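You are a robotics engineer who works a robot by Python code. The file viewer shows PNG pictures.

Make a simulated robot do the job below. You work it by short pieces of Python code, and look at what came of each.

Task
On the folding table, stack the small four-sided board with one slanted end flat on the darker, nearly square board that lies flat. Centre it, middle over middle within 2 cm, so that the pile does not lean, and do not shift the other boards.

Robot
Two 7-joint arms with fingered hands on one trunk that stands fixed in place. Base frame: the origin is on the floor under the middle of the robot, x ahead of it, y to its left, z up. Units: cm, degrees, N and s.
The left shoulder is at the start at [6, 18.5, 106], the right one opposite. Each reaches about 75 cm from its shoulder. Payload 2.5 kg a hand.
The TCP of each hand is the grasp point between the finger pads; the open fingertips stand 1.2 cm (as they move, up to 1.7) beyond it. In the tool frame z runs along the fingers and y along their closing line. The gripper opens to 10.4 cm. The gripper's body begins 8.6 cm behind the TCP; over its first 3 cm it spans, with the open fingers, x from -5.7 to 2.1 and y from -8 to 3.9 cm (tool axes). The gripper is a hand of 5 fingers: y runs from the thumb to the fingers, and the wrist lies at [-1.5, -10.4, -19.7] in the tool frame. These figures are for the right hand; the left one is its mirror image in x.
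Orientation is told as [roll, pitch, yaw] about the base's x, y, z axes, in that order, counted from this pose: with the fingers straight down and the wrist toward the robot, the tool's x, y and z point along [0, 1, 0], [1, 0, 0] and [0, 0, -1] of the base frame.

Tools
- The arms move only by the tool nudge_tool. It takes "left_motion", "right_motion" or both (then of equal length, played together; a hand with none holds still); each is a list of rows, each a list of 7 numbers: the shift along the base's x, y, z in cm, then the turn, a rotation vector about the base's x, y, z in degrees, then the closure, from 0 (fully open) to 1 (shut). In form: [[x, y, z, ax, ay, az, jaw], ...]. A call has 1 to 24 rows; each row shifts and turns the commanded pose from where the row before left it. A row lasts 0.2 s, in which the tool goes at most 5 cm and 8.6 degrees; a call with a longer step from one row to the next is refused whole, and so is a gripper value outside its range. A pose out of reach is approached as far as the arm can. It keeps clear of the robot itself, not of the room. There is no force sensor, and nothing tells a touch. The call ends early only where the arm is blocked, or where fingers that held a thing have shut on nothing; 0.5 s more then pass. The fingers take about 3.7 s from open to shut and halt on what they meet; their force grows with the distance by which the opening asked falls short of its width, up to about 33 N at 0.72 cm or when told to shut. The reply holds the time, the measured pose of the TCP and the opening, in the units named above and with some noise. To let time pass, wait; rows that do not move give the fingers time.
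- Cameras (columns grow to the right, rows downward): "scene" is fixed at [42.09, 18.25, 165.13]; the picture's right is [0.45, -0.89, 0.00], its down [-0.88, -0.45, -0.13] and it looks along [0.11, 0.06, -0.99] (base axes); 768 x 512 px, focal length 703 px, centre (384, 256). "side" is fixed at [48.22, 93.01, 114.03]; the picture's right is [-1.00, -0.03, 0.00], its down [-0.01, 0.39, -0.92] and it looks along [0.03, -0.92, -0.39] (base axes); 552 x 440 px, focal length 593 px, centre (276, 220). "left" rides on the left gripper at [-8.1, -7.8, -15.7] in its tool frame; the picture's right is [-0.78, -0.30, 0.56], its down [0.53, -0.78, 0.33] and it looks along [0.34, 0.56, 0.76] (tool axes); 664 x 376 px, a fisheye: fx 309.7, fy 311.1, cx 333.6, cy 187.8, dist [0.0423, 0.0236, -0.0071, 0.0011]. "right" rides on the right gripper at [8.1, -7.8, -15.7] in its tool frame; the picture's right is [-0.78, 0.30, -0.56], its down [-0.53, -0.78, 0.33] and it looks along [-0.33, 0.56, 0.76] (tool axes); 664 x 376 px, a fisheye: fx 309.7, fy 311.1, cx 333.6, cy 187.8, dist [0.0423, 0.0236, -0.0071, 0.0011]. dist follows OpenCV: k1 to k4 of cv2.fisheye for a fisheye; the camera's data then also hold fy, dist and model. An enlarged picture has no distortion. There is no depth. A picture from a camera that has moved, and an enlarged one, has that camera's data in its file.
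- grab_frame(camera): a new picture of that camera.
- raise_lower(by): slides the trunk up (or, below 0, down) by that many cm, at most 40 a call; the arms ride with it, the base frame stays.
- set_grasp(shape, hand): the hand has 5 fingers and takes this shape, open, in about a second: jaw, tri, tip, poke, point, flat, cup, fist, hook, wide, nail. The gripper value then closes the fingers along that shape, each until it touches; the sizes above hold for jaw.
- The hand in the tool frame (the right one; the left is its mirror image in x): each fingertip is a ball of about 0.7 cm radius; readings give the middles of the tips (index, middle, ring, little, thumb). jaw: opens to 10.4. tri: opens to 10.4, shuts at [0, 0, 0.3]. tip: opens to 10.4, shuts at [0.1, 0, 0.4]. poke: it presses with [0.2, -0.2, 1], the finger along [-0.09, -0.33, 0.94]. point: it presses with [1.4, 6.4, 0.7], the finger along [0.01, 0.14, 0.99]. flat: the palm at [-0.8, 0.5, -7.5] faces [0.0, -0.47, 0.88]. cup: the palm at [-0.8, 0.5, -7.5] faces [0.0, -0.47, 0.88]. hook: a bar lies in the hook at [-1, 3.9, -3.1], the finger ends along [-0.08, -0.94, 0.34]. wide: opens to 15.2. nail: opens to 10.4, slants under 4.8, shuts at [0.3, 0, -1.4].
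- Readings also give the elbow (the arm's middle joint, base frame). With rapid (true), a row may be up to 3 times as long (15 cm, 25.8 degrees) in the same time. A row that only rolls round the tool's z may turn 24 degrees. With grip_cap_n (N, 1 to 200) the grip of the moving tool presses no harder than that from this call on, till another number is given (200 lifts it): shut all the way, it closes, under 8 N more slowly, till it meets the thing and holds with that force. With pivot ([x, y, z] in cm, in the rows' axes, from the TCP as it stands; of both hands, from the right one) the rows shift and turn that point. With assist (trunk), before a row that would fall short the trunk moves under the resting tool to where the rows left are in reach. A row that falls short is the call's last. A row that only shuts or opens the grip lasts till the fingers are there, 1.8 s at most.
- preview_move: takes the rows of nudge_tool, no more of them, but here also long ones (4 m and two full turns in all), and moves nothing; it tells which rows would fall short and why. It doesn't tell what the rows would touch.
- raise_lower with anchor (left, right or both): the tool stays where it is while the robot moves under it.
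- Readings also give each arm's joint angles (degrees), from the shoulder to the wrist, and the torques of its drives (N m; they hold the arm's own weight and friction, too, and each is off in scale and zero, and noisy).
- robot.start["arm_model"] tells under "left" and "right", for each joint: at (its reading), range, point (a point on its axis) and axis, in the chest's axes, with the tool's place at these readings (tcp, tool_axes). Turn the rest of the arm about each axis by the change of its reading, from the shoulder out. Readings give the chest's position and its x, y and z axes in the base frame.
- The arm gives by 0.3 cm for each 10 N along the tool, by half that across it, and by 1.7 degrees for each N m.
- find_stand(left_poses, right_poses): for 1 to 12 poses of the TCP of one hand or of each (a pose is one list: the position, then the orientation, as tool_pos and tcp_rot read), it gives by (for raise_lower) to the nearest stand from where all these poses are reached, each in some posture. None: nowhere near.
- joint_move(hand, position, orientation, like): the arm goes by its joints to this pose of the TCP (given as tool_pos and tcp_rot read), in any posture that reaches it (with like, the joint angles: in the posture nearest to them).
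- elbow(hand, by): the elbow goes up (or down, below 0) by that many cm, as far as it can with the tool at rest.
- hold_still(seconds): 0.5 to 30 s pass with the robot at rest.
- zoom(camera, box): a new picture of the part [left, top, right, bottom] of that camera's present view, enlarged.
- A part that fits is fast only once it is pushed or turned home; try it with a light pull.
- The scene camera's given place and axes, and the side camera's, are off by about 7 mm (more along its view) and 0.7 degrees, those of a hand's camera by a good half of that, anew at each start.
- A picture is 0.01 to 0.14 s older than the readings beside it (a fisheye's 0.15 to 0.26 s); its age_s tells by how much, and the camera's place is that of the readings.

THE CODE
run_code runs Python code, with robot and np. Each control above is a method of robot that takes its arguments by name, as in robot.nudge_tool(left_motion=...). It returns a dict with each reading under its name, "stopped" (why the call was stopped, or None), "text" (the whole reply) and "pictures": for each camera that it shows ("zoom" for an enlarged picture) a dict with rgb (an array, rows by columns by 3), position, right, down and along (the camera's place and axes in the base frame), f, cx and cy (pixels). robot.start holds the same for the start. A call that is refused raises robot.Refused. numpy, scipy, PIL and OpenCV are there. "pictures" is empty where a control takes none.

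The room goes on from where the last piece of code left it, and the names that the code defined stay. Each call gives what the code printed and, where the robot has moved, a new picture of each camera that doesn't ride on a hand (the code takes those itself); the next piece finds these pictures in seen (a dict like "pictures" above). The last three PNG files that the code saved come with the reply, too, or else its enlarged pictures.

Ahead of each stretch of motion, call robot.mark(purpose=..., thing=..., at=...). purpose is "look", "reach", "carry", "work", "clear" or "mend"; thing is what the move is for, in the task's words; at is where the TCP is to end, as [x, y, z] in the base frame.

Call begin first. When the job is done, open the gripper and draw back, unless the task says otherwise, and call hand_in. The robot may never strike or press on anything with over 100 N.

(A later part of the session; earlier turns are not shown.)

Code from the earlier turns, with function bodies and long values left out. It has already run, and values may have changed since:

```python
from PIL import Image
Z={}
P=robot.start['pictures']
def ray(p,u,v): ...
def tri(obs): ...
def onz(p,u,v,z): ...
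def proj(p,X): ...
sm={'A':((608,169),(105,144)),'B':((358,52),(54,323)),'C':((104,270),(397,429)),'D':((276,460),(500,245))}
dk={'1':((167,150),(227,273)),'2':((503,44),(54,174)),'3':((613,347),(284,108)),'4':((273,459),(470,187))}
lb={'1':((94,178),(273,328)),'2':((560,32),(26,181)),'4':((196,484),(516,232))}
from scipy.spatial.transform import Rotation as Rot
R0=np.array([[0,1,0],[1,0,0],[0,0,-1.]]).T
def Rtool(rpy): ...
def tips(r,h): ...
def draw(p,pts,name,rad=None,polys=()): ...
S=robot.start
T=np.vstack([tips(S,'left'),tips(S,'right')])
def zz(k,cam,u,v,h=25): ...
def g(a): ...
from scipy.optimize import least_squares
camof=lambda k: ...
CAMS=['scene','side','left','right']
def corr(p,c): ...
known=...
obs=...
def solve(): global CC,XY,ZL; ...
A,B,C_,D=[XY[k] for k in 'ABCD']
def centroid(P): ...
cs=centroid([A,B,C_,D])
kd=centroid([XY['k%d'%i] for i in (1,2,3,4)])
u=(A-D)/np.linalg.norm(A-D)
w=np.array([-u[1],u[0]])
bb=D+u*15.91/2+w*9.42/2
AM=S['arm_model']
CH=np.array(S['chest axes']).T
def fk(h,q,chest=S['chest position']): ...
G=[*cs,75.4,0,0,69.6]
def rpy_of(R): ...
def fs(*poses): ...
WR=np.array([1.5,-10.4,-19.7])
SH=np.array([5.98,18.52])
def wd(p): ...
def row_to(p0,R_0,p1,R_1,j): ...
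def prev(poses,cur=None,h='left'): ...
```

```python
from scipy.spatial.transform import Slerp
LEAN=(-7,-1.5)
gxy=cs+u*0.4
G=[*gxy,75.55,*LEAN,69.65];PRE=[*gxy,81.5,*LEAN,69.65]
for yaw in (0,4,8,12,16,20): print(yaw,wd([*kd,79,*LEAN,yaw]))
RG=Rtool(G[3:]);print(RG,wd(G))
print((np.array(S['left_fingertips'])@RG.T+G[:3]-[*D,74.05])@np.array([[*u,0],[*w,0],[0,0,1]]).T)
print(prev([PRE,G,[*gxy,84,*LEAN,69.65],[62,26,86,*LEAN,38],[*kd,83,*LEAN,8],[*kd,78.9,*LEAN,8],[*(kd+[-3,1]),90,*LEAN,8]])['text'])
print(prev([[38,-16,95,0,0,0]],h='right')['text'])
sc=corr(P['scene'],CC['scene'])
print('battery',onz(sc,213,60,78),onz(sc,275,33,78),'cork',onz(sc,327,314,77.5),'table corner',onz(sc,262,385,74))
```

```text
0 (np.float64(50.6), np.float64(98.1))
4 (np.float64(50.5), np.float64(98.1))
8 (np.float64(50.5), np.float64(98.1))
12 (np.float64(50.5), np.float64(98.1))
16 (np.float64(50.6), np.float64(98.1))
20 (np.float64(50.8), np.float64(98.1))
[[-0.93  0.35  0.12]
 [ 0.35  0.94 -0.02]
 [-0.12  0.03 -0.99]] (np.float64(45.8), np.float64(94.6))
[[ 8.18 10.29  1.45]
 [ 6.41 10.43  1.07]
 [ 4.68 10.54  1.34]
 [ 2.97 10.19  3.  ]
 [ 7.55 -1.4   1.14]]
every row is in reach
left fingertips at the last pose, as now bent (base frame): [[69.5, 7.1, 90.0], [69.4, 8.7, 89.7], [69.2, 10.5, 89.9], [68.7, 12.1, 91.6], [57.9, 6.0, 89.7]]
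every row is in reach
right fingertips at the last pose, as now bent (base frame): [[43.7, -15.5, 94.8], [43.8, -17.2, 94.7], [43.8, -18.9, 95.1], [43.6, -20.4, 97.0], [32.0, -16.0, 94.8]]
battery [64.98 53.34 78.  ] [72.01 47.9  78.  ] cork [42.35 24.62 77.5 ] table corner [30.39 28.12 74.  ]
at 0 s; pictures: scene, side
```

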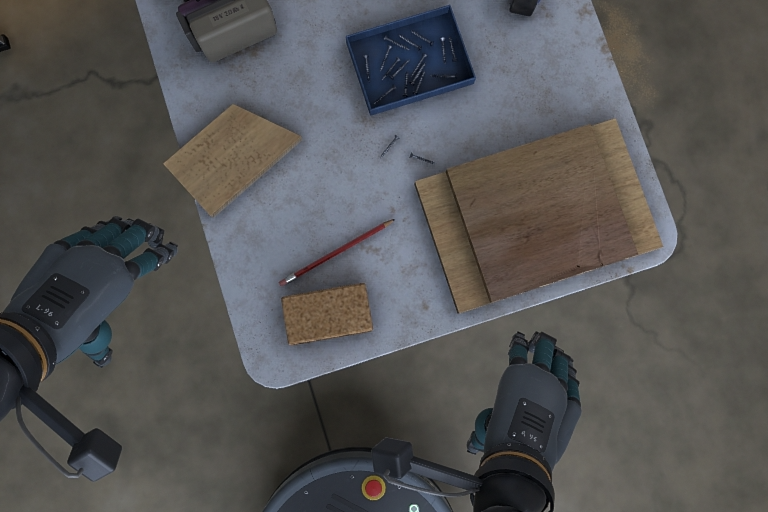

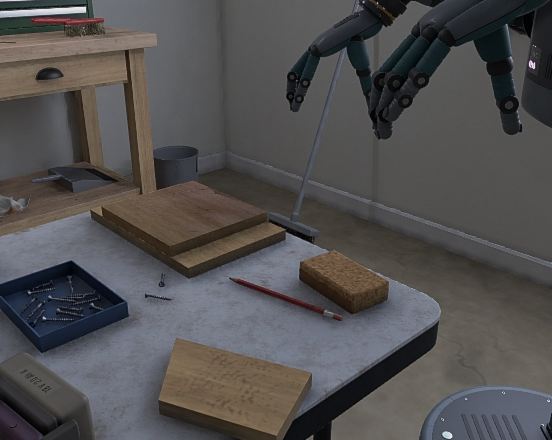

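```python
CMD={h:(np.array(S[h+'_tool_pos']),Rtool(S[h+'_tcp_rot'])) for h in ('left','right')}
def ease(n,a=0.25):
    t=(np.arange(n)+.5)/n;v=np.minimum(1,np.minimum(t,1-t)/a+0.1);return np.cumsum(v)/v.sum()
def bez(Pts,s):
    Pts=[np.array(p,float) for p in Pts]
    while len(Pts)>1: Pts=[(1-s)*a+s*b for a,b in zip(Pts,Pts[1:])]
    return Pts[0]
def plan(h,pose,n,j0,j1=None,via=(),rs=(0,1),a=0.25):
    p0,R_0=CMD[h];R_1=Rtool(pose[3:]);j1=j0 if j1 is None else j1
    sl=Slerp([0,1],Rot.from_matrix([R_0,R_1]))
    tt=np.linspace(0,1,400);cv=np.array([bez([p0,*via,pose[:3]],t) for t in tt]);L=np.r_[0,np.cumsum(np.linalg.norm(np.diff(cv,axis=0),axis=1))]
    L=L/L[-1] if L[-1]>1e-6 else tt
    rows=[];p,R=p0,R_0
    for s in ease(n,a):
        q=np.array([np.interp(s,L,cv[:,i]) for i in range(3)]);Q=sl(np.clip((s-rs[0])/(rs[1]-rs[0]),0,1)).as_matrix()
        rows.append(row_to(p,R,q,Q,np.clip(j0+(j1-j0)*s,0,1)));p,R=q,Q
    return rows
def go(left=None,right=None,**kw):
    if left is not None: kw['left_motion']=left
    if right is not None: kw['right_motion']=right
    r=robot.nudge_tool(**kw)
    for h,rows in (('left',left),('right',right)):
        if rows is None: continue
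        p,R=CMD[h]
        for x in rows: p=p+np.array(x[:3]);R=Rot.from_rotvec(x[3:6],degrees=True).as_matrix()@R
        CMD[h]=(p,R)
    print(r['stopped']);print(r['text']);print('cmd',CMD['left'][0],rpy_of(CMD['left'][1]))
    return r
PRE=[*gxy,80.5,*LEAN,69.65]
Lr=plan('left',PRE,14,0,0.2,via=[[*(gxy+[-3,-1]),93]],rs=(0,0.95))
Rr=plan('right',[38,-16,95,0,0,0],14,0)
print(np.linalg.norm(np.array(Lr)[:,:3],axis=1),np.linalg.norm(np.array(Lr)[:,3:6],axis=1))
pv=robot.preview_move(left_motion=Lr,right_motion=Rr);print(pv['text'])
assert 'every row is in reach' in pv['text']
robot.mark(purpose='reach',thing='small four-sided board with one slanted end',at=[float(x) for x in G[:3]])
r=robot.set_grasp(shape='wide',hand='left');print(r['left_tool_pos'],r['left_tcp_rot'],r['left_gripper_width'],r['left_fingertips'])
assert np.linalg.norm(np.array(r['left_tool_pos'])-CMD['left'][0])<0.5
r1=go(Lr,Rr)
print(r1['pictures'].keys())
Z['lp']=robot.grab_frame(camera='left')['pictures']['left']
top=np.array([[*XY[k],ZL['sm']] for k in 'ABCD'])
draw(corr(Z['lp'],CC['left']),tips(r1,'left'),'lp.png',0.7,[top])
```

```text
[0.66 1.43 2.2  2.7  2.7  2.7  2.7  2.7  2.7  2.7  2.7  2.2  1.43 0.66] [1.6  3.48 5.36 6.59 6.59 6.59 6.59 6.59 6.59 6.59 6.59 5.36 1.4  0.  ]
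every row is in reach
left fingertips at the last pose, as now bent (base frame): [[57.8, 51.1, 80.5], [56.3, 51.7, 80.2], [54.7, 52.4, 80.4], [53.0, 52.7, 82.1], [53.2, 40.3, 80.2]]
right fingertips at the last pose, as now bent (base frame): [[43.6, -15.4, 94.8], [43.7, -17.1, 94.7], [43.7, -18.8, 95.0], [43.5, -20.3, 96.9], [31.9, -16.0, 94.8]]
[35.01, 39.68, 100.28] [0.0, 0.1, 0.0] 14.96 [[-0.59, 8.22, -1.31], [1.09, 8.24, -1.15], [2.83, 7.92, -1.26], [4.41, 7.3, -3.32], [0.03, -8.24, -1.43]]
None
clock: 4.8
left_tool_pos: [55.06, 45.88, 80.66]
left_tcp_rot: [-7.0, -1.4, 69.4]
left_gripper_width: 12.05
left_shape: wide
left_fingertips: [[-0.66, 6.69, -0.18], [1.15, 6.83, -0.01], [2.68, 6.86, -0.54], [4.32, 6.56, -2.46], [0.07, -6.9, -0.24]]
left_joint angles: [52.2, 47.4, -35.0, 68.6, 22.0, -84.9, 75.0]
left_joint torques: [10.11, 3.99, 4.19, 2.15, -0.74, 0.32, -0.06]
left_elbow: [22.02, 37.46, 95.52]
right_tool_pos: [37.96, -16.06, 95.09]
right_tcp_rot: [0.0, 0.1, 0.0]
right_gripper_width: 10.39
right_shape: jaw
right_fingertips: [[0.65, 5.81, 0.31], [-1.11, 5.84, 0.37], [-2.8, 5.91, -0.06], [-4.31, 5.69, -1.85], [-0.04, -5.87, 0.11]]
right_joint angles: [103.2, 62.5, -79.4, 137.3, -105.2, 90.8, -106.2]
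right_joint torques: [5.39, -0.27, 6.36, -1.95, -0.58, -0.24, 0.1]
right_elbow: [19.93, -41.7, 109.53]
left joints allow a turn about the tool's z of: [100.0, -40.0]
right joints allow a turn about the tool's z of: [310.0, -40.0]
trunk travel left (down, up): [-61.5, 23.5]
chest position: [0.3, 0.14, 106.16]
chest axes: [[1.0, 0.0, -0.0035], [0.0, 1.0, -0.0006], [0.0035, 0.0006, 1.0]]
cmd [55.31 45.95 80.5 ] [-7.   -1.5  69.65]
dict_keys([])
at 5 s; pictures: scene, side, lp.png
```

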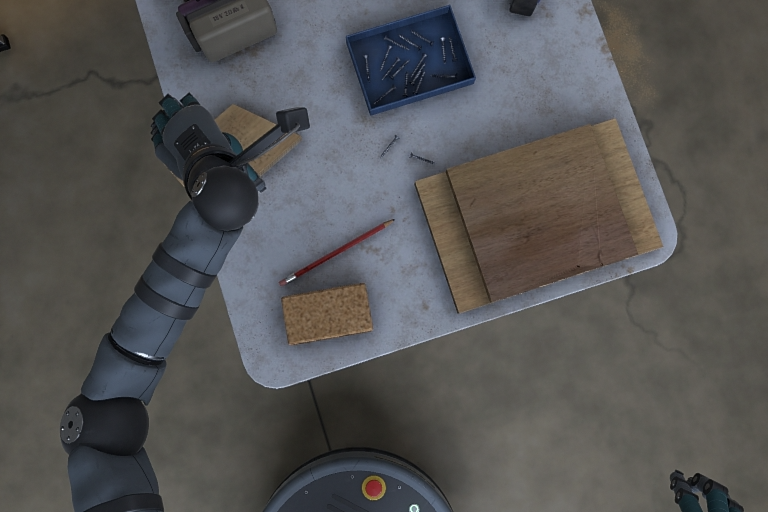

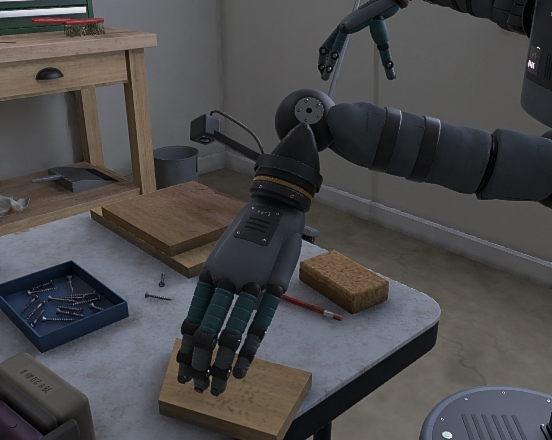

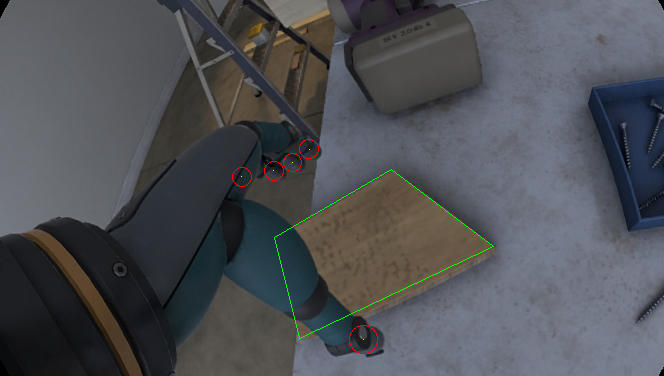

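```python
Z['l4']=robot.zoom(camera='left',box=[280,135,510,365])['pictures']['zoom']
bot=np.array([[*XY[k],ZL['t']] for k in 'ABCD'])
Image.fromarray(g(Z['l4']['rgb'])).save('l4raw.png')
draw(corr(Z['l4'],CC['left']),tips(r1,'left'),'l4.png',0.7,[top,bot])
print(proj(corr(Z['l4'],CC['left']),top),proj(corr(Z['l4'],CC['left']),bot))
Z['d4']=robot.zoom(camera='side',box=[150,320,290,435])['pictures']['zoom']
draw(corr(Z['d4'],CC['side']),tips(r1,'left'),'d4.png',0.7,[top])
print({a:b for a,b in Z['lp'].items() if a!='rgb'})
```

```text
[[564.38 296.47]
 [283.66  97.5 ]
 [ -0.75 262.07]
 [ 53.97 528.86]] [[566.1  311.7 ]
 [298.72 118.8 ]
 [ 25.32 273.98]
 [ 82.99 529.05]]
{'position': array([58.1 , 35.99, 97.03]), 'right': array([ 0.69, -0.56, -0.46]), 'down': array([-0.73, -0.55, -0.41]), 'along': array([-0.02,  0.62, -0.78]), 'f': 309.7, 'cx': 333.6, 'cy': 187.8, 'fy': 311.1, 'dist': array([ 0.04,  0.02, -0.01,  0.  ]), 'model': 'fisheye', 'age_s': 0.184}
at 5 s; pictures: l4raw.png, l4.png, d4.png
```

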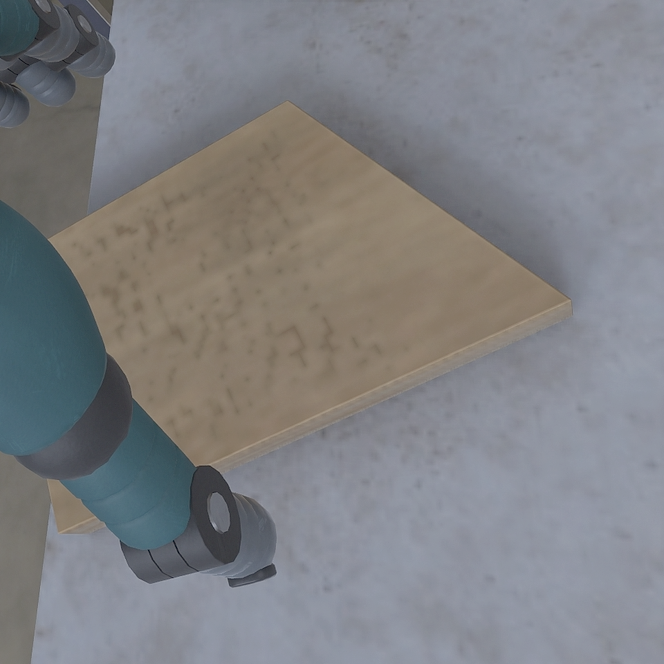

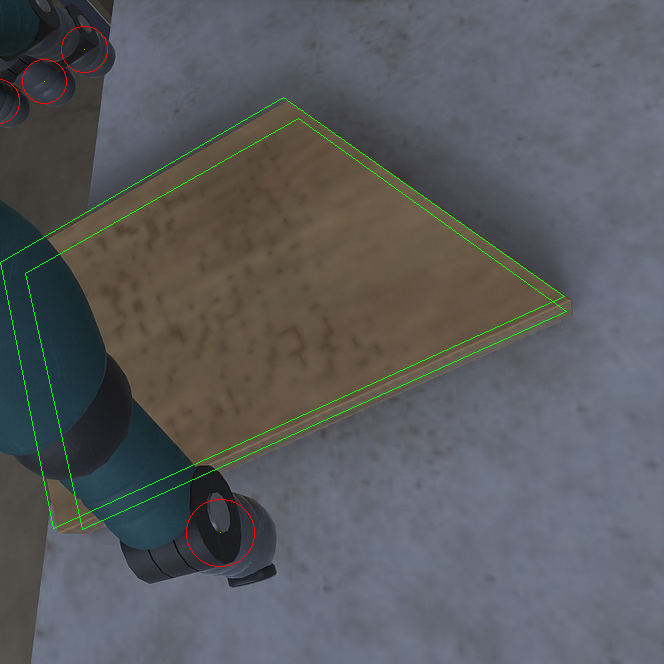

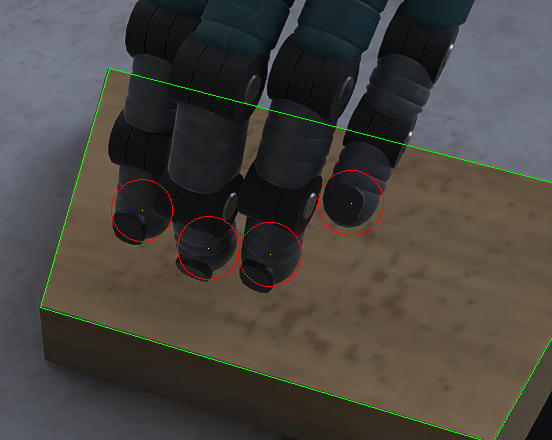

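```python
G=[*(gxy+w*0.1),75.5,*LEAN,69.75]
robot.mark(purpose='reach',thing='small four-sided board with one slanted end',at=[float(x) for x in G[:3]])
rows=plan('left',G,6,0.2,0.22,a=0.4)+[[0,0,0,0,0,0,0.25],[0,0,0,0,0,0,0.47],[0,0,0,0,0,0,0.47]]
r2=go(rows,grip_cap_n=16)
def inboard(r): return (tips(r,'left')-[*D,74.05])@np.array([[*u,0],[*w,0],[0,0,1]]).T
print(inboard(r2))
Z['l5']=robot.zoom(camera='left',box=[220,60,530,370])['pictures']['zoom']
Image.fromarray(g(draw(corr(Z['l5'],CC['left']),tips(r2,'left'),None,0.7,[top]))).save('l5.png')
Z['d5']=robot.zoom(camera='side',box=[150,310,320,440])['pictures']['zoom']
Image.fromarray(g(draw(corr(Z['d5'],CC['side']),tips(r2,'left'),None,0.7,[top]))).save('d5.png')
```

```text
None
clock: 8.3
left_tool_pos: [55.31, 45.94, 75.65]
left_tcp_rot: [-6.9, -1.2, 69.9]
left_gripper_width: 9.14
left_shape: wide
left_fingertips: [[-0.63, 5.0, 0.41], [1.13, 5.05, 0.39], [2.8, 5.12, 0.04], [4.24, 4.48, -1.33], [-0.05, -5.66, 0.37]]
left_joint angles: [49.1, 45.5, -37.7, 63.2, 21.1, -77.5, 78.5]
left_joint torques: [9.57, 2.92, 3.51, 1.69, -0.48, 0.12, -0.09]
left_elbow: [21.99, 37.04, 94.17]
right_tool_pos: [37.97, -16.08, 95.1]
right_tcp_rot: [0.0, 0.1, 0.0]
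right_gripper_width: 10.39
right_shape: jaw
right_fingertips: [[0.65, 5.81, 0.31], [-1.11, 5.84, 0.37], [-2.8, 5.91, -0.06], [-4.31, 5.69, -1.85], [-0.04, -5.87, 0.11]]
right_joint angles: [103.2, 62.5, -79.4, 137.3, -105.3, 90.7, -106.2]
right_joint torques: [4.67, -1.3, 6.17, -2.38, -0.6, -0.28, 0.11]
right_elbow: [19.43, -41.65, 109.49]
left joints allow a turn about the tool's z of: [90.0, -30.0]
trunk travel left (down, up): [-61.5, 23.5]
chest position: [0.28, 0.13, 106.21]
chest axes: [[1.0, 0.0001, -0.0033], [-0.0001, 1.0, -0.0005], [0.0033, 0.0005, 1.0]]
cmd [55.34 46.04 75.5 ] [-7.   -1.5  69.75]
[[ 8.11  9.51  1.37]
 [ 6.36  9.55  1.18]
 [ 4.65  9.61  1.33]
 [ 3.06  8.94  2.5 ]
 [ 7.58 -1.15  1.12]]
at 8 s; pictures: scene, side, l5.png, d5.png
```

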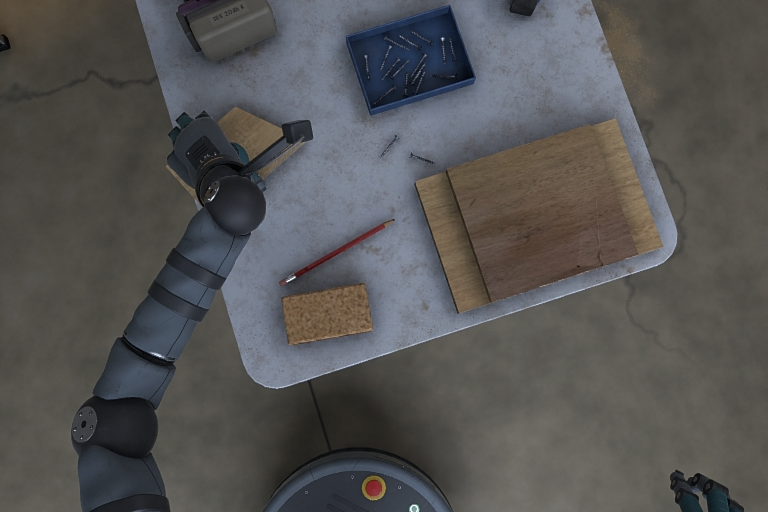

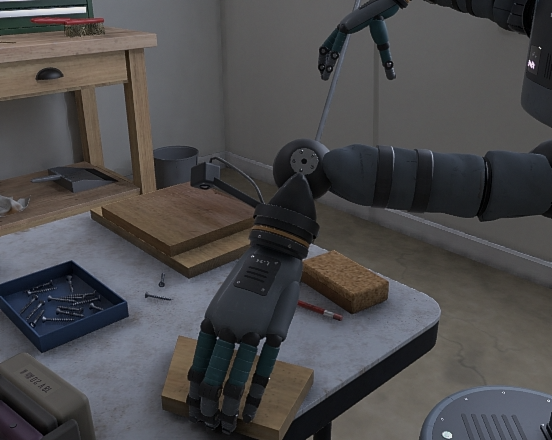

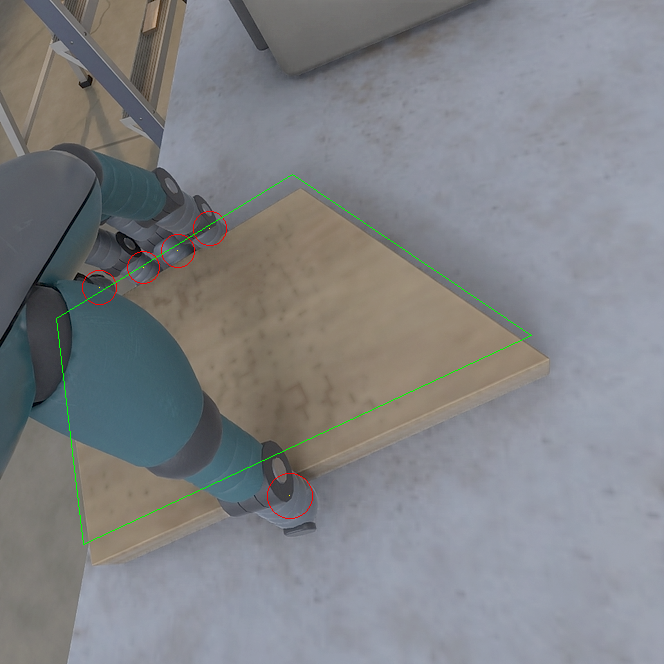

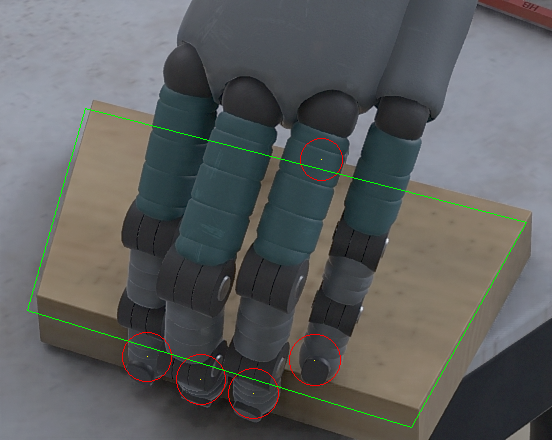

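```python
TH=ZL['sm']-ZL['t']
RB0=np.array([[*u,0],[*w,0],[0,0,1]]).T
MOD={}
for k in 'ABCD':
    xy=(np.array([*(XY[k]-cs),0])@RB0)[:2];MOD[k]=np.array([*xy,TH]);MOD[k.lower()]=np.array([*xy,0.])
def fitboard(ob,p0,R_0):
    def res(x):
        R=Rot.from_rotvec(x[3:],degrees=True).as_matrix()@R_0;r=[]
        for k,n,a,b in ob:
            p=corr(Z[k],CC[camof(k)]);X=x[:3]+R@MOD[n];r+=list((proj(p,X)[0]-[a,b])*((X-p['position'])@p['along'])/p['f'])
        return np.array(r)
    s=least_squares(res,[*p0,0,0,0]);R=Rot.from_rotvec(s.x[3:],degrees=True).as_matrix()@R_0
    print('board',s.x[:3],Rot.from_matrix(R).as_euler('xyz',degrees=True),'rms',np.sqrt(np.mean(s.fun**2)).round(3));return s.x[:3],R
obl=[('l5','B',301,189),('l5','A',549,358),('l5','a',549,375),('l5','D',93,565)]
obd=[('d5','A',93,100),('d5','B',38,295),('d5','C',418,409),('d5','D',531,212),('d5','b',41,341),('d5','d',531,256)]
fitboard(obl,[*cs,74],RB0);fitboard(obd,[*cs,74],RB0)
pb,Rb=fitboard(obl+obd,[*cs,74],RB0)
Rt=Rtool(r2['left_tcp_rot']);INH=(Rt.T@(pb-r2['left_tool_pos']),Rt.T@Rb);print(INH)
def held(r):
    Rt=Rtool(r['left_tcp_rot']);return np.array(r['left_tool_pos'])+Rt@INH[0],Rt@INH[1]
def outl(p,R): return [np.array([p+R@MOD[k] for k in s]) for s in ('ABCD','abcd')]
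MID=np.array([0.35,0,0])   # between the centre of area and the centre of the outline's box
YAW=12
Rp=Rtool([*LEAN,YAW]);PL=np.array([*kd,ZL['dk']])-Rp@(INH[0]+INH[1]@MID);print(PL,wd([*PL,*LEAN,YAW]))
print(prev([[55.3,45,82.5,*LEAN,69.75],[62,26,85,*LEAN,40],[*PL[:2],82,*LEAN,YAW],[*PL[:2],PL[2]-.3,*LEAN,YAW]],cur=r2)['text'])
robot.mark(purpose='carry',thing='small four-sided board with one slanted end',at=[float(x) for x in PL])
r3=go(plan('left',[55.4,45,82,*LEAN,69.75],6,0.47,via=[[*G[:2],80]],a=0.45))
Z['l6']=robot.zoom(camera='left',box=[220,60,530,370])['pictures']['zoom']
Image.fromarray(g(draw(corr(Z['l6'],CC['left']),[],None,0.7,outl(*held(r3))[:1]))).save('l6.png')
Z['d6']=robot.zoom(camera='side',box=[140,250,330,400])['pictures']['zoom']
Image.fromarray(g(draw(corr(Z['d6'],CC['side']),[],None,0.7,outl(*held(r3))[:1]))).save('d6.png')
```

```text
board [54.74 45.43 73.81] [  0.07  -0.43 -20.44] rms 0.015
board [54.76 45.56 74.08] [  0.91  -0.06 -20.33] rms 0.019
board [54.77 45.41 73.94] [  0.74  -0.04 -20.4 ] rms 0.037
(array([ 0.53, -0.72,  1.64]), array([[-0.99, -0.  , -0.12],
       [-0.01,  1.  ,  0.01],
       [ 0.12,  0.01, -0.99]]))
[67.43  6.16 79.2 ] (np.float64(51.1), np.float64(98.3))
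every row is in reach
left fingertips at the last pose, as now bent (base frame): [[72.4, 6.6, 78.7], [72.2, 8.2, 78.5], [71.8, 9.9, 78.5], [70.8, 11.4, 79.7], [61.9, 5.0, 78.3]]
None
clock: 10.0
left_tool_pos: [55.18, 45.05, 82.17]
left_tcp_rot: [-7.0, -1.4, 70.0]
left_gripper_width: 9.14
left_shape: wide
left_fingertips: [[-0.63, 5.0, 0.41], [1.13, 5.05, 0.39], [2.8, 5.12, 0.04], [4.24, 4.48, -1.33], [-0.05, -5.66, 0.37]]
left_joint angles: [54.2, 47.2, -35.9, 70.0, 22.3, -87.9, 75.6]
left_joint torques: [11.43, 3.05, 4.18, 2.1, -0.89, 0.46, -0.09]
left_elbow: [22.37, 37.84, 96.11]
right_tool_pos: [37.98, -16.06, 95.1]
right_tcp_rot: [0.0, 0.1, 0.0]
right_gripper_width: 10.39
right_shape: jaw
right_fingertips: [[0.65, 5.81, 0.31], [-1.11, 5.84, 0.37], [-2.8, 5.91, -0.06], [-4.31, 5.69, -1.85], [-0.04, -5.87, 0.11]]
right_joint angles: [103.2, 62.5, -79.4, 137.4, -105.3, 90.8, -106.2]
right_joint torques: [5.02, -0.75, 6.17, -1.94, -0.61, -0.31, 0.09]
right_elbow: [19.43, -41.65, 109.49]
left joints allow a turn about the tool's z of: [100.0, -40.0]
trunk travel left (down, up): [-61.5, 23.5]
chest position: [0.32, 0.14, 106.2]
chest axes: [[1.0, 0.0, -0.0037], [0.0, 1.0, -0.0007], [0.0037, 0.0007, 1.0]]
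cmd [55.4 45.  82. ] [-7.   -1.5  69.75]
at 10 s; pictures: scene, side, l6.png, d6.png
```

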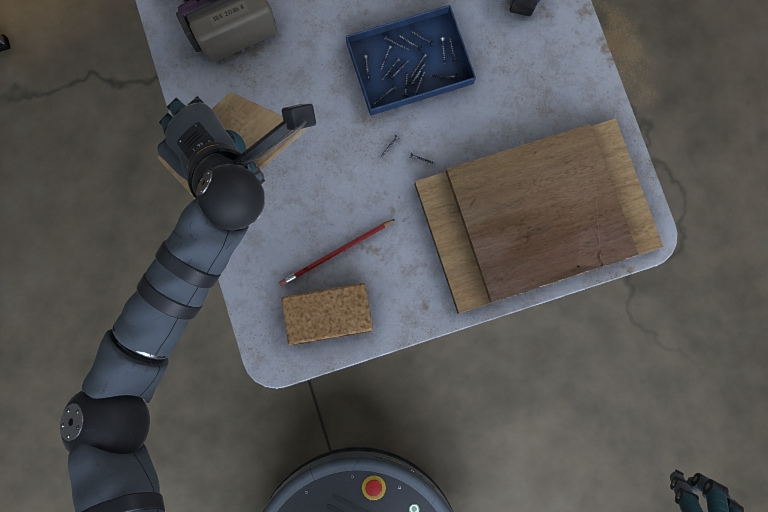

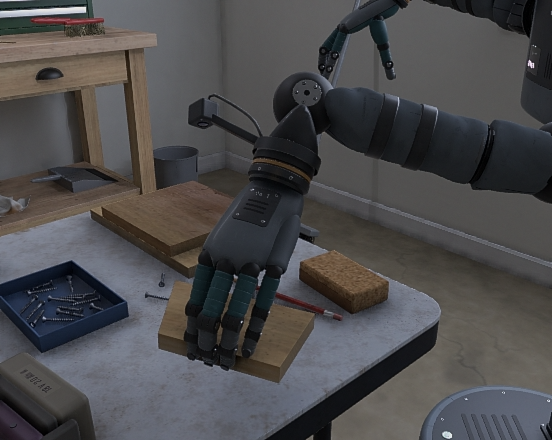

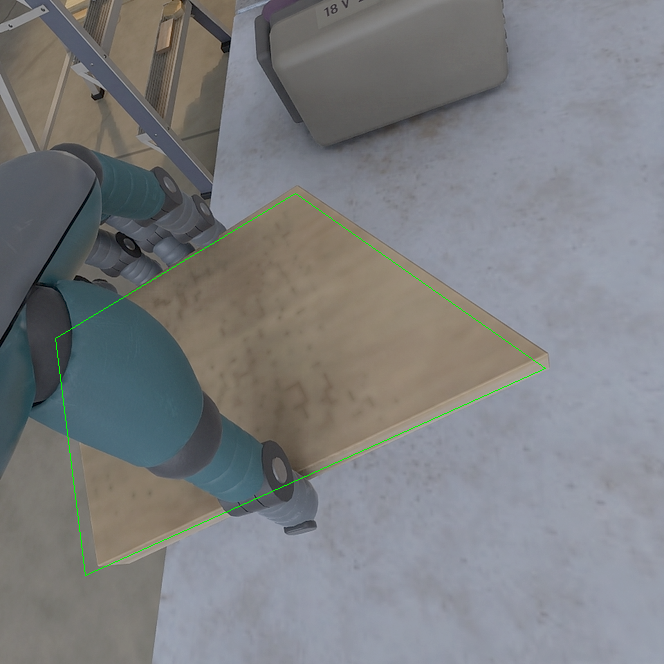

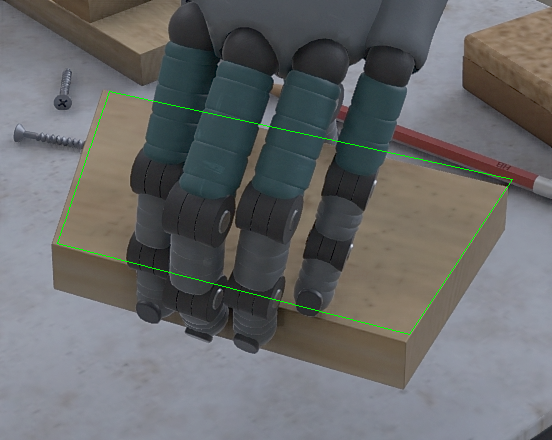

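```python
obl=[('l6','B',298,185),('l6','A',548,352),('l6','a',549,369),('l6','D',98,565)]
obd=[('d6','A',102,90),('d6','B',51,242),('d6','C',406,340),('d6','D',509,183),('d6','b',54,289),('d6','c',404,389),('d6','d',507,228)]
fitboard(obl,*held(r3));fitboard(obd,*held(r3));pb,Rb=fitboard(obl+obd,*held(r3))
print(held(r3)[0],Rot.from_matrix(held(r3)[1]).as_euler('xyz',degrees=True))
pc,Rc=CMD['left'];INC=(Rc.T@(pb-pc),Rc.T@Rb)
Rbt=Rot.from_euler('z',-80,degrees=True).as_matrix()
Rp=Rbt@INC[1].T;PL=np.array([*kd,ZL['dk']])-Rp@(INC[0]+INC[1]@MID);print(PL,rpy_of(Rp),wd([*PL,*rpy_of(Rp)]))
AB=[*PL[:2],PL[2]+2.2,*rpy_of(Rp)]
rows=plan('left',AB,18,0.47,via=[[58,35,86],[66,8,88]],rs=(0,0.9))
print(np.linalg.norm(np.array(rows)[:,:3],axis=1),np.linalg.norm(np.array(rows)[:,3:6],axis=1))
print(np.cumsum(np.array(rows)[:,:3],0)+pc)
pv=robot.preview_move(left_motion=rows+[[0,0,-2.5,0,0,0,.47]]);print(pv['text'])
assert 'every row is in reach' in pv['text']
robot.mark(purpose='carry',thing='small four-sided board with one slanted end',at=[float(x) for x in PL])
r4=go(rows)
dtop=np.array([[*XY['k%d'%i],ZL['dk']] for i in (1,2,3,4)])
def heldc(): 
    pc,Rc=CMD['left'];return pc+Rc@INC[0],Rc@INC[1]
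Z['l7']=robot.zoom(camera='left',box=[220,30,560,370])['pictures']['zoom']
Z['d7']=robot.zoom(camera='side',box=[95,140,275,280])['pictures']['zoom']
Z['s7']=robot.zoom(camera='scene',box=[410,110,680,310])['pictures']['zoom']
for k in ['l7','d7','s7']:
    Image.fromarray(g(draw(corr(Z[k],CC[camof(k)]),[],None,0.7,[dtop]))).save(k+'.png')
    print(k,proj(corr(Z[k],CC[camof(k)]),np.vstack(outl(*heldc()))).round())
```

```text
board [55.01 44.67 80.32] [  1.11  -1.84 -20.02] rms 0.021
board [54.78 45.02 80.69] [  1.29  -1.2  -20.05] rms 0.04
board [54.89 44.62 80.41] [  1.13  -1.62 -19.75] rms 0.079
[54.64 44.52 80.46] [  0.94  -0.14 -20.3 ]
[67.32  6.05 79.06] [-5.39 -0.35  9.46] (np.float64(51.6), np.float64(98.5))
[0.62 1.28 1.94 2.59 2.96 2.96 2.96 2.96 2.96 2.96 2.96 2.96 2.96 2.95 2.59 1.93 1.28 0.62] [0.99 2.02 3.06 4.1  4.67 4.67 4.67 4.67 4.67 4.67 4.67 4.67 4.67 4.67 3.46 0.   0.   0.  ]
[[55.55 44.43 82.22]
 [55.86 43.26 82.62]
 [56.35 41.46 83.15]
 [57.02 39.03 83.75]
 [57.81 36.23 84.3 ]
 [58.62 33.42 84.76]
 [59.44 30.61 85.12]
 [60.26 27.78 85.39]
 [61.11 24.95 85.57]
 [61.96 22.12 85.66]
 [62.82 19.3  85.65]
 [63.69 16.48 85.5 ]
 [64.58 13.68 85.18]
 [65.48 10.92 84.62]
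 [66.28  8.6  83.78]
 [66.85  7.05 82.78]
 [67.19  6.28 81.82]
 [67.32  6.05 81.26]]
every row is in reach
left fingertips at the last pose, as now bent (base frame): [[72.3, 6.2, 78.5], [72.1, 7.8, 78.3], [71.8, 9.5, 78.5], [70.9, 11.0, 79.7], [61.7, 5.0, 78.4]]
None
clock: 14.6
left_tool_pos: [67.34, 5.78, 81.26]
left_tcp_rot: [-5.1, -0.6, 9.4]
left_gripper_width: 9.14
left_shape: wide
left_fingertips: [[-0.63, 5.0, 0.41], [1.11, 4.96, 0.41], [2.8, 5.12, 0.04], [4.24, 4.48, -1.33], [-0.01, -5.65, 0.23]]
left_joint angles: [72.5, 0.6, -49.1, 35.9, 27.5, -63.7, 40.6]
left_joint torques: [14.04, -0.79, 2.68, 3.35, -0.47, 0.68, -0.02]
left_elbow: [32.23, 17.04, 99.11]
right_tool_pos: [37.87, -16.22, 95.07]
right_tcp_rot: [0.1, 0.1, 0.0]
right_gripper_width: 10.39
right_shape: jaw
right_fingertips: [[0.65, 5.81, 0.31], [-1.11, 5.84, 0.37], [-2.8, 5.91, -0.06], [-4.31, 5.69, -1.85], [-0.04, -5.87, 0.11]]
right_joint angles: [103.3, 62.5, -79.3, 137.5, -105.1, 90.9, -106.1]
right_joint torques: [5.18, -0.46, 6.24, -2.05, -0.6, -0.27, 0.12]
right_elbow: [19.53, -41.28, 109.71]
left joints allow a turn about the tool's z of: [30.0, -10.0]
trunk travel left (down, up): [-61.5, 23.5]
chest position: [0.47, -0.07, 106.02]
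chest axes: [[1.0, 0.0, -0.0044], [0.0, 1.0, 0.001], [0.0044, -0.001, 1.0]]
cmd [67.32  6.05 81.26] [-5.39 -0.35  9.46]
l7 [[468. 379.]
 [256. 236.]
 [ 56. 365.]
 [ 84. 564.]
 [471. 391.]
 [270. 253.]
 [ 79. 374.]
 [110. 562.]]
d7 [[349.  92.]
 [174. 122.]
 [160. 207.]
 [359. 197.]
 [350. 120.]
 [176. 151.]
 [163. 239.]
 [361. 229.]]
s7 [[541. 385.]
 [516. 179.]
 [277. 107.]
 [224. 288.]
 [530. 389.]
 [505. 186.]
 [271. 116.]
 [218. 294.]]
at 15 s; pictures: scene, side, l7.png, d7.png, s7.png
```

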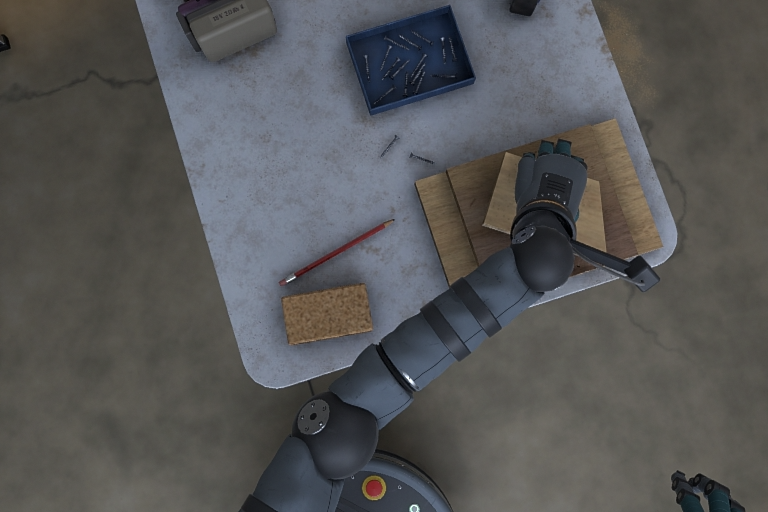

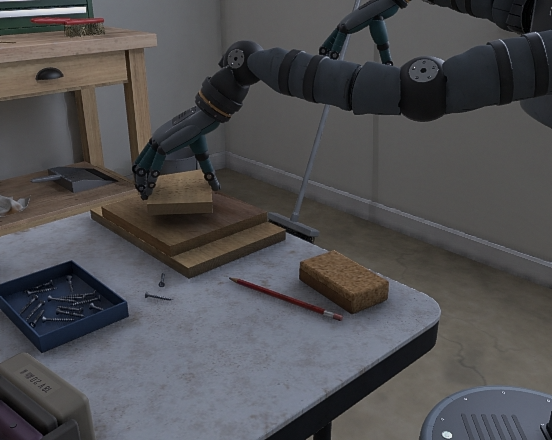

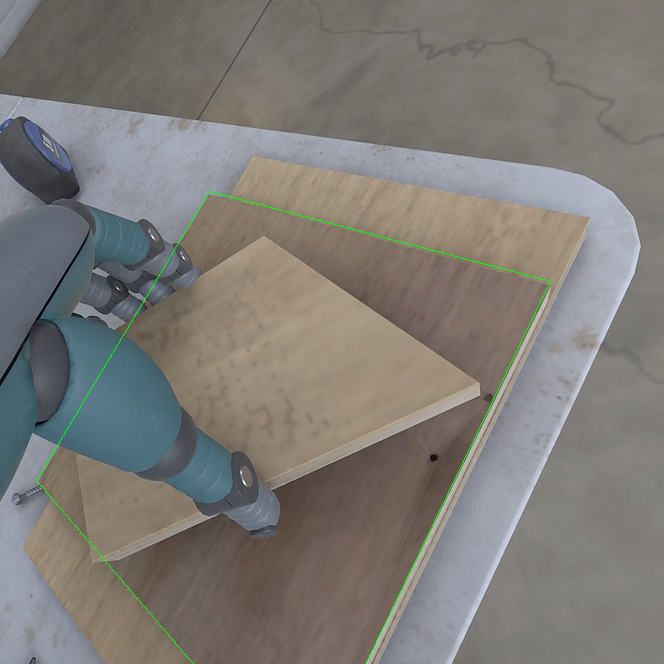

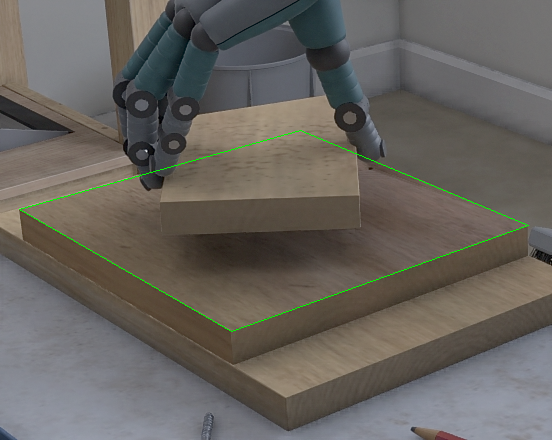

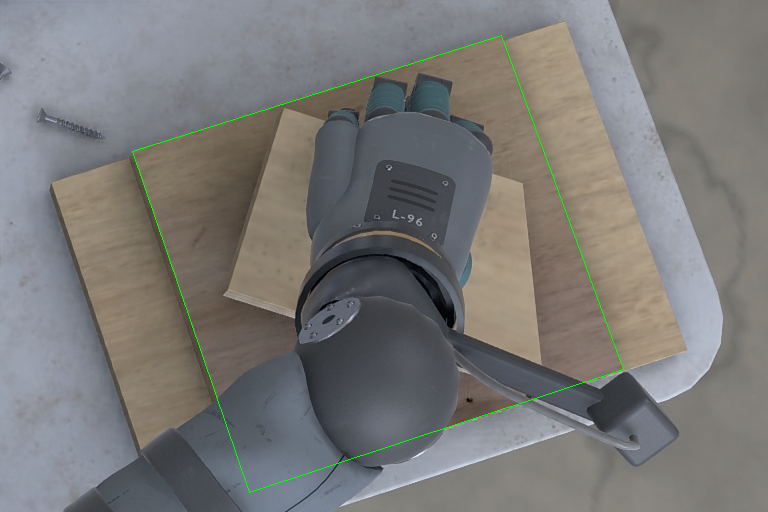

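```python
obl=[('l7','B',264,236),('l7','A',479,382),('l7','a',480,395),('l7','D',92,562)]
obd=[('d7','C',160,202),('d7','D',359,195),('d7','c',162,234),('d7','d',360,227)]
obs7=[('s7','B',523,183),('s7','C',285,108),('s7','D',229,289),('s7','d',223,296)]
fitboard(obl,*heldc());fitboard(obd+obs7,*heldc());pb,Rb=fitboard(obl+obd+obs7,*heldc())
print(pb+Rb@MID,kd,ZL['dk']);print(outl(pb,Rb)[1]);print(tips(r4,'left'))
```

```text
board [66.68  6.07 79.49] [  0.48  -0.26 -80.7 ] rms 0.01
board [66.71  6.03 79.7 ] [  0.8    0.31 -80.68] rms 0.02
board [66.73  6.05 79.57] [  1.11   1.33 -80.53] rms 0.036
[66.78  5.71 79.56] [66.77  6.  ] 77.48721628778216
[[63.74 -3.42 79.27]
 [72.43  1.86 79.54]
 [70.41 13.83 79.83]
 [61.12 12.27 79.64]]
[[72.38  5.94 80.96]
 [72.06  7.65 80.8 ]
 [71.94  9.36 81.02]
 [71.04 10.79 82.25]
 [61.77  4.83 80.97]]
at 15 s; pictures: none, as the robot has not moved
```

```python
pc,Rc=CMD['left'];PL=pc+[0,0.15,-2.25]
robot.mark(purpose='carry',thing='small four-sided board with one slanted end',at=[float(x) for x in PL])
r5=go([[0,.05,-.5,0,0,0,.47],[0,.07,-.7,0,0,0,.47],[0,.03,-.55,0,0,0,.47],[0,0,-.32,0,0,0,.47],[0,0,-.18,0,0,0,.47]])
Z['l8']=robot.zoom(camera='left',box=[220,30,560,370])['pictures']['zoom']
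Z['d8']=robot.zoom(camera='side',box=[95,140,275,280])['pictures']['zoom']
Z['s8']=robot.zoom(camera='scene',box=[410,110,680,310])['pictures']['zoom']
for k in ['l8','d8','s8']:
    Image.fromarray(g(draw(corr(Z[k],CC[camof(k)]),[],None,0.7,[dtop]))).save(k+'.png')
```

```text
None
clock: 16.0
left_tool_pos: [67.19, 6.01, 79.16]
left_tcp_rot: [-5.2, -0.4, 9.5]
left_gripper_width: 9.14
left_shape: wide
left_fingertips: [[-0.63, 5.0, 0.41], [1.11, 4.96, 0.41], [2.8, 5.12, 0.04], [4.24, 4.48, -1.33], [-0.01, -5.65, 0.23]]
left_joint angles: [71.1, -0.1, -49.0, 32.9, 27.0, -60.3, 40.1]
left_joint torques: [12.79, -0.81, 2.24, 2.86, -0.31, 0.49, -0.06]
left_elbow: [31.96, 17.16, 98.3]
right_tool_pos: [37.88, -16.22, 95.08]
right_tcp_rot: [0.1, 0.1, 0.0]
right_gripper_width: 10.39
right_shape: jaw
right_fingertips: [[0.65, 5.81, 0.31], [-1.11, 5.84, 0.37], [-2.8, 5.91, -0.06], [-4.31, 5.69, -1.85], [-0.04, -5.87, 0.11]]
right_joint angles: [103.3, 62.5, -79.3, 137.4, -105.2, 90.8, -106.1]
right_joint torques: [4.71, -1.57, 6.22, -2.28, -0.57, -0.28, 0.1]
right_elbow: [19.6, -41.43, 109.63]
left joints allow a turn about the tool's z of: [30.0, -10.0]
trunk travel left (down, up): [-61.5, 23.5]
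chest position: [0.44, -0.07, 106.02]
chest axes: [[1.0, 0.0, -0.0041], [0.0, 1.0, 0.001], [0.0041, -0.001, 1.0]]
cmd [67.32  6.2  79.01] [-5.39 -0.35  9.46]
at 16 s; pictures: scene, side, l8.png, d8.png, s8.png
```

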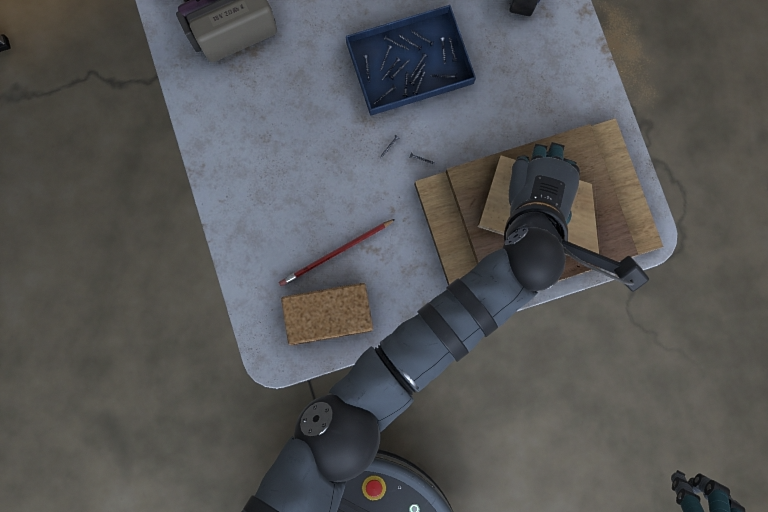

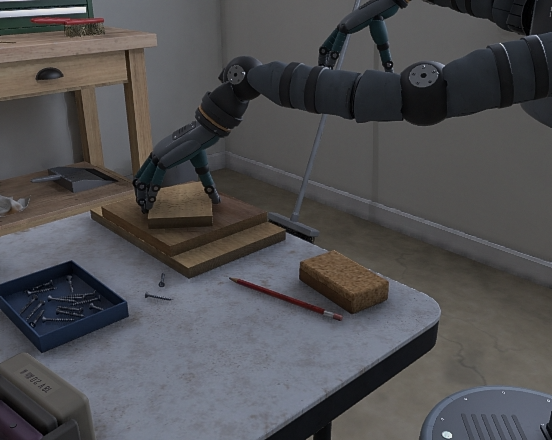

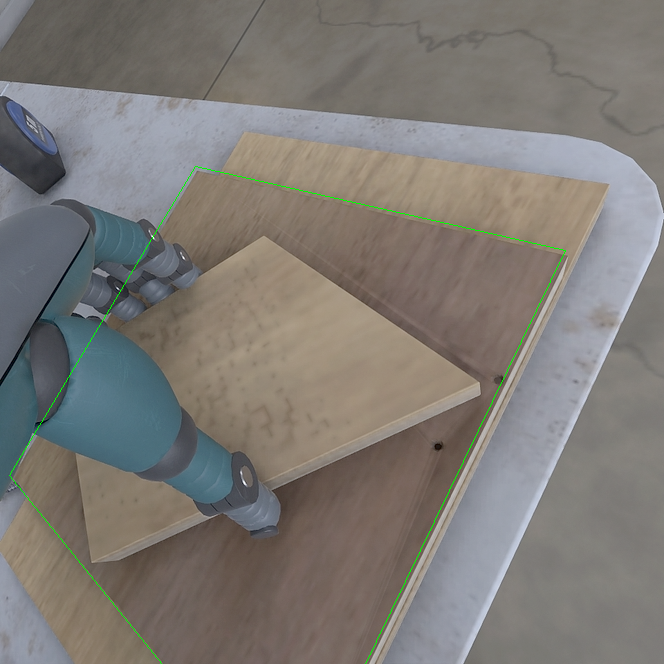

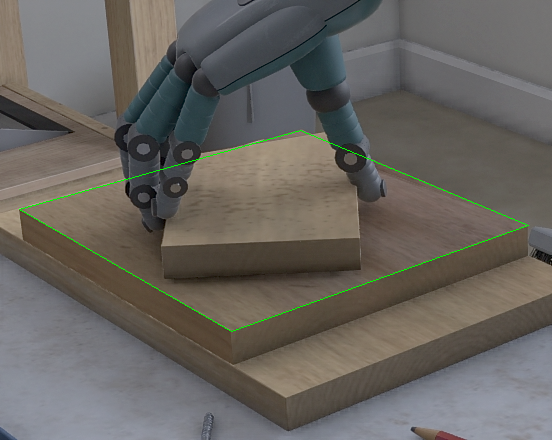

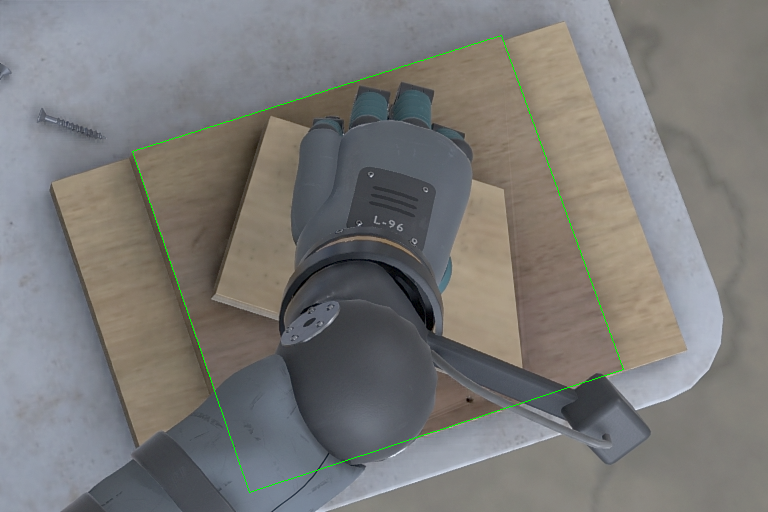

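```python
obd=[('d8','C',162,246),('d8','D',359,237),('d8','c',165,278),('d8','d',360,269)]
obs8=[('s8','B',503,189),('s8','C',271,116),('s8','D',216,293),('s8','d',211,299)]
pb,Rb=fitboard(obd+obs8,*heldc());print(pb+Rb@MID,kd)
assert pb[2]-ZL['dk']<0.25 and np.linalg.norm((pb+Rb@MID)[:2]-kd)<0.7
END=[56,11,94,*rpy_of(CMD['left'][1])]
rows=[[0,0,0,0,0,0,.2]]+plan('left',END,10,.2,0,via=[[*PL[:2],90]],a=0.35)
pv=robot.preview_move(left_motion=rows);print(pv['text']);assert 'every row is in reach' in pv['text']
robot.mark(purpose='clear',thing='small four-sided board with one slanted end',at=[float(x) for x in END[:3]])
r6=go(rows)
Z['d9']=robot.zoom(camera='side',box=[95,140,275,280])['pictures']['zoom']
Z['s9']=robot.zoom(camera='scene',box=[390,105,690,325])['pictures']['zoom']
for k in ['d9','s9']:
    Image.fromarray(g(draw(corr(Z[k],CC[camof(k)]),[],None,0.7,[dtop]))).save(k+'.png')
```

```text
board [66.73  6.38 77.59] [  0.34   0.39 -80.63] rms 0.018
[66.78  6.03 77.59] [66.77  6.  ]
every row is in reach
left fingertips at the last pose, as now bent (base frame): [[61.0, 11.1, 93.7], [60.7, 12.8, 93.6], [60.5, 14.5, 93.7], [59.6, 16.0, 95.0], [50.4, 10.0, 93.8]]
None
clock: 20.3
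left_tool_pos: [56.03, 10.88, 94.13]
left_tcp_rot: [-5.2, -0.5, 9.5]
left_gripper_width: 15.16
left_shape: wide
left_fingertips: [[-0.69, 8.18, -1.37], [1.07, 8.2, -1.31], [2.8, 8.36, -1.7], [4.53, 7.59, -3.62], [0.0, -8.41, -1.53]]
left_joint angles: [70.3, 23.2, -43.1, 91.0, 36.9, -101.2, 50.6]
left_joint torques: [12.05, -0.52, 4.25, 1.55, -0.65, 0.63, -0.08]
left_elbow: [30.43, 27.79, 98.84]
right_tool_pos: [37.87, -16.18, 95.08]
right_tcp_rot: [0.0, 0.1, 0.0]
right_gripper_width: 10.39
right_shape: jaw
right_fingertips: [[0.65, 5.81, 0.31], [-1.11, 5.84, 0.37], [-2.8, 5.91, -0.06], [-4.31, 5.69, -1.85], [-0.04, -5.87, 0.11]]
right_joint angles: [103.2, 62.5, -79.4, 137.4, -105.3, 90.8, -106.1]
right_joint torques: [5.07, -0.71, 6.23, -2.12, -0.57, -0.28, 0.12]
right_elbow: [19.6, -41.43, 109.63]
left joints allow a turn about the tool's z of: [100.0, -80.0]
trunk travel left (down, up): [-61.5, 23.5]
chest position: [0.43, -0.1, 106.13]
chest axes: [[1.0, 0.0, -0.0039], [0.0, 1.0, 0.0006], [0.0039, -0.0006, 1.0]]
cmd [56. 11. 94.] [-5.39 -0.35  9.46]
at 20 s; pictures: scene, side, d9.png, s9.png
```

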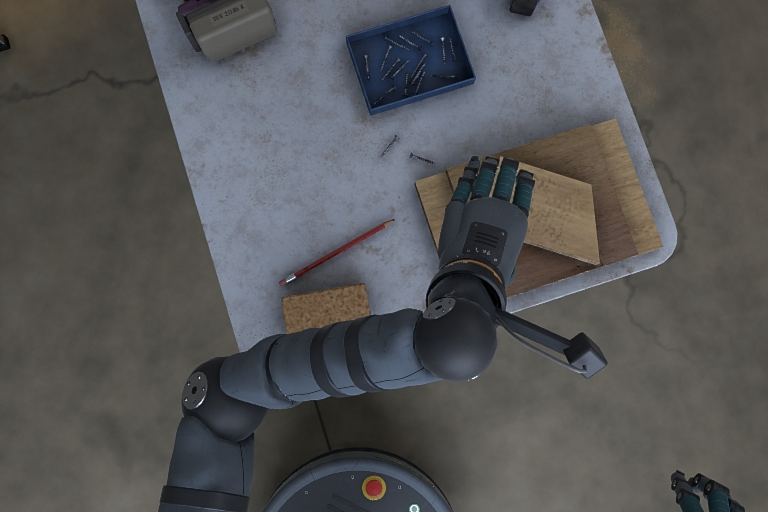

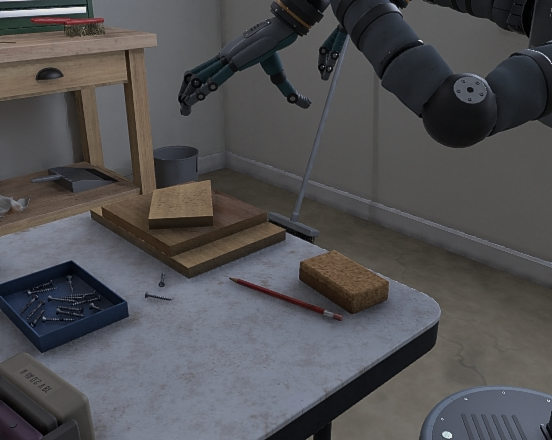

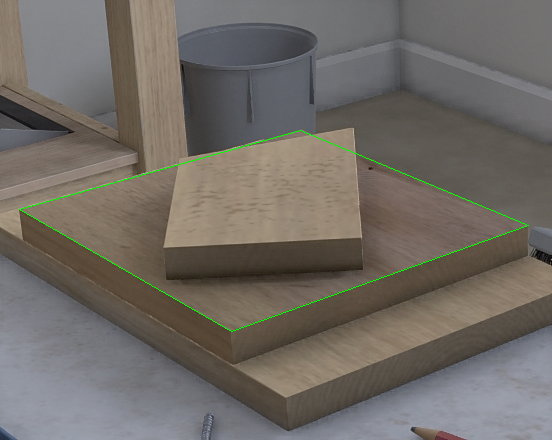

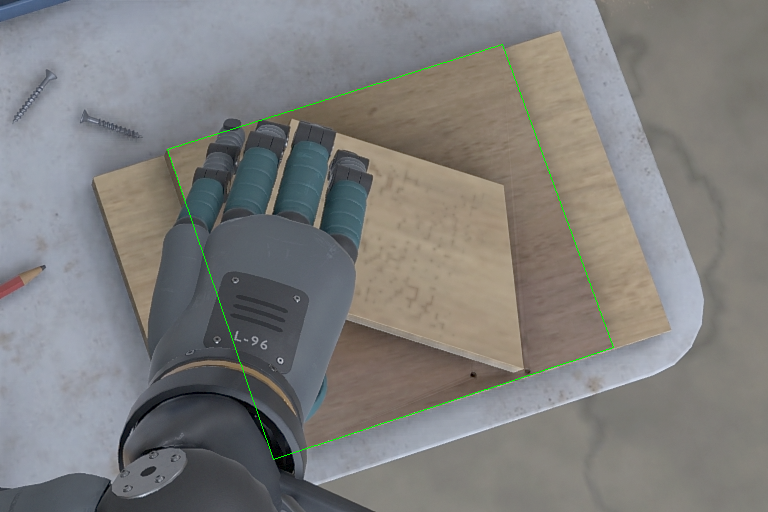

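```python
ob=[('d9','A',354,128),('d9','B',179,159),('d9','C',163,247),('d9','D',362,237),('d9','c',166,279),('d9','d',363,269),('s9','A',523,369),('s9','B',504,185),('s9','C',292,120)]
pb,Rb=fitboard(ob,pb,Rb)
print('centroid off',np.linalg.norm(pb[:2]-kd),'box centre off',np.linalg.norm((pb+Rb@[0.9,0,0])[:2]-kd),'gap',pb[2]-ZL['dk'])
Z['l9']=robot.grab_frame(camera='left')['pictures']['left']
draw(corr(Z['l9'],CC['left']),[],'l9.png',None,[dtop])
```

```text
board [66.63  6.34 77.59] [  0.05   0.07 -80.65] rms 0.026
centroid off 0.3737820710750368 box centre off 0.5415895531591189 gap 0.10313455537328764
at 20 s; pictures: l9.png
```

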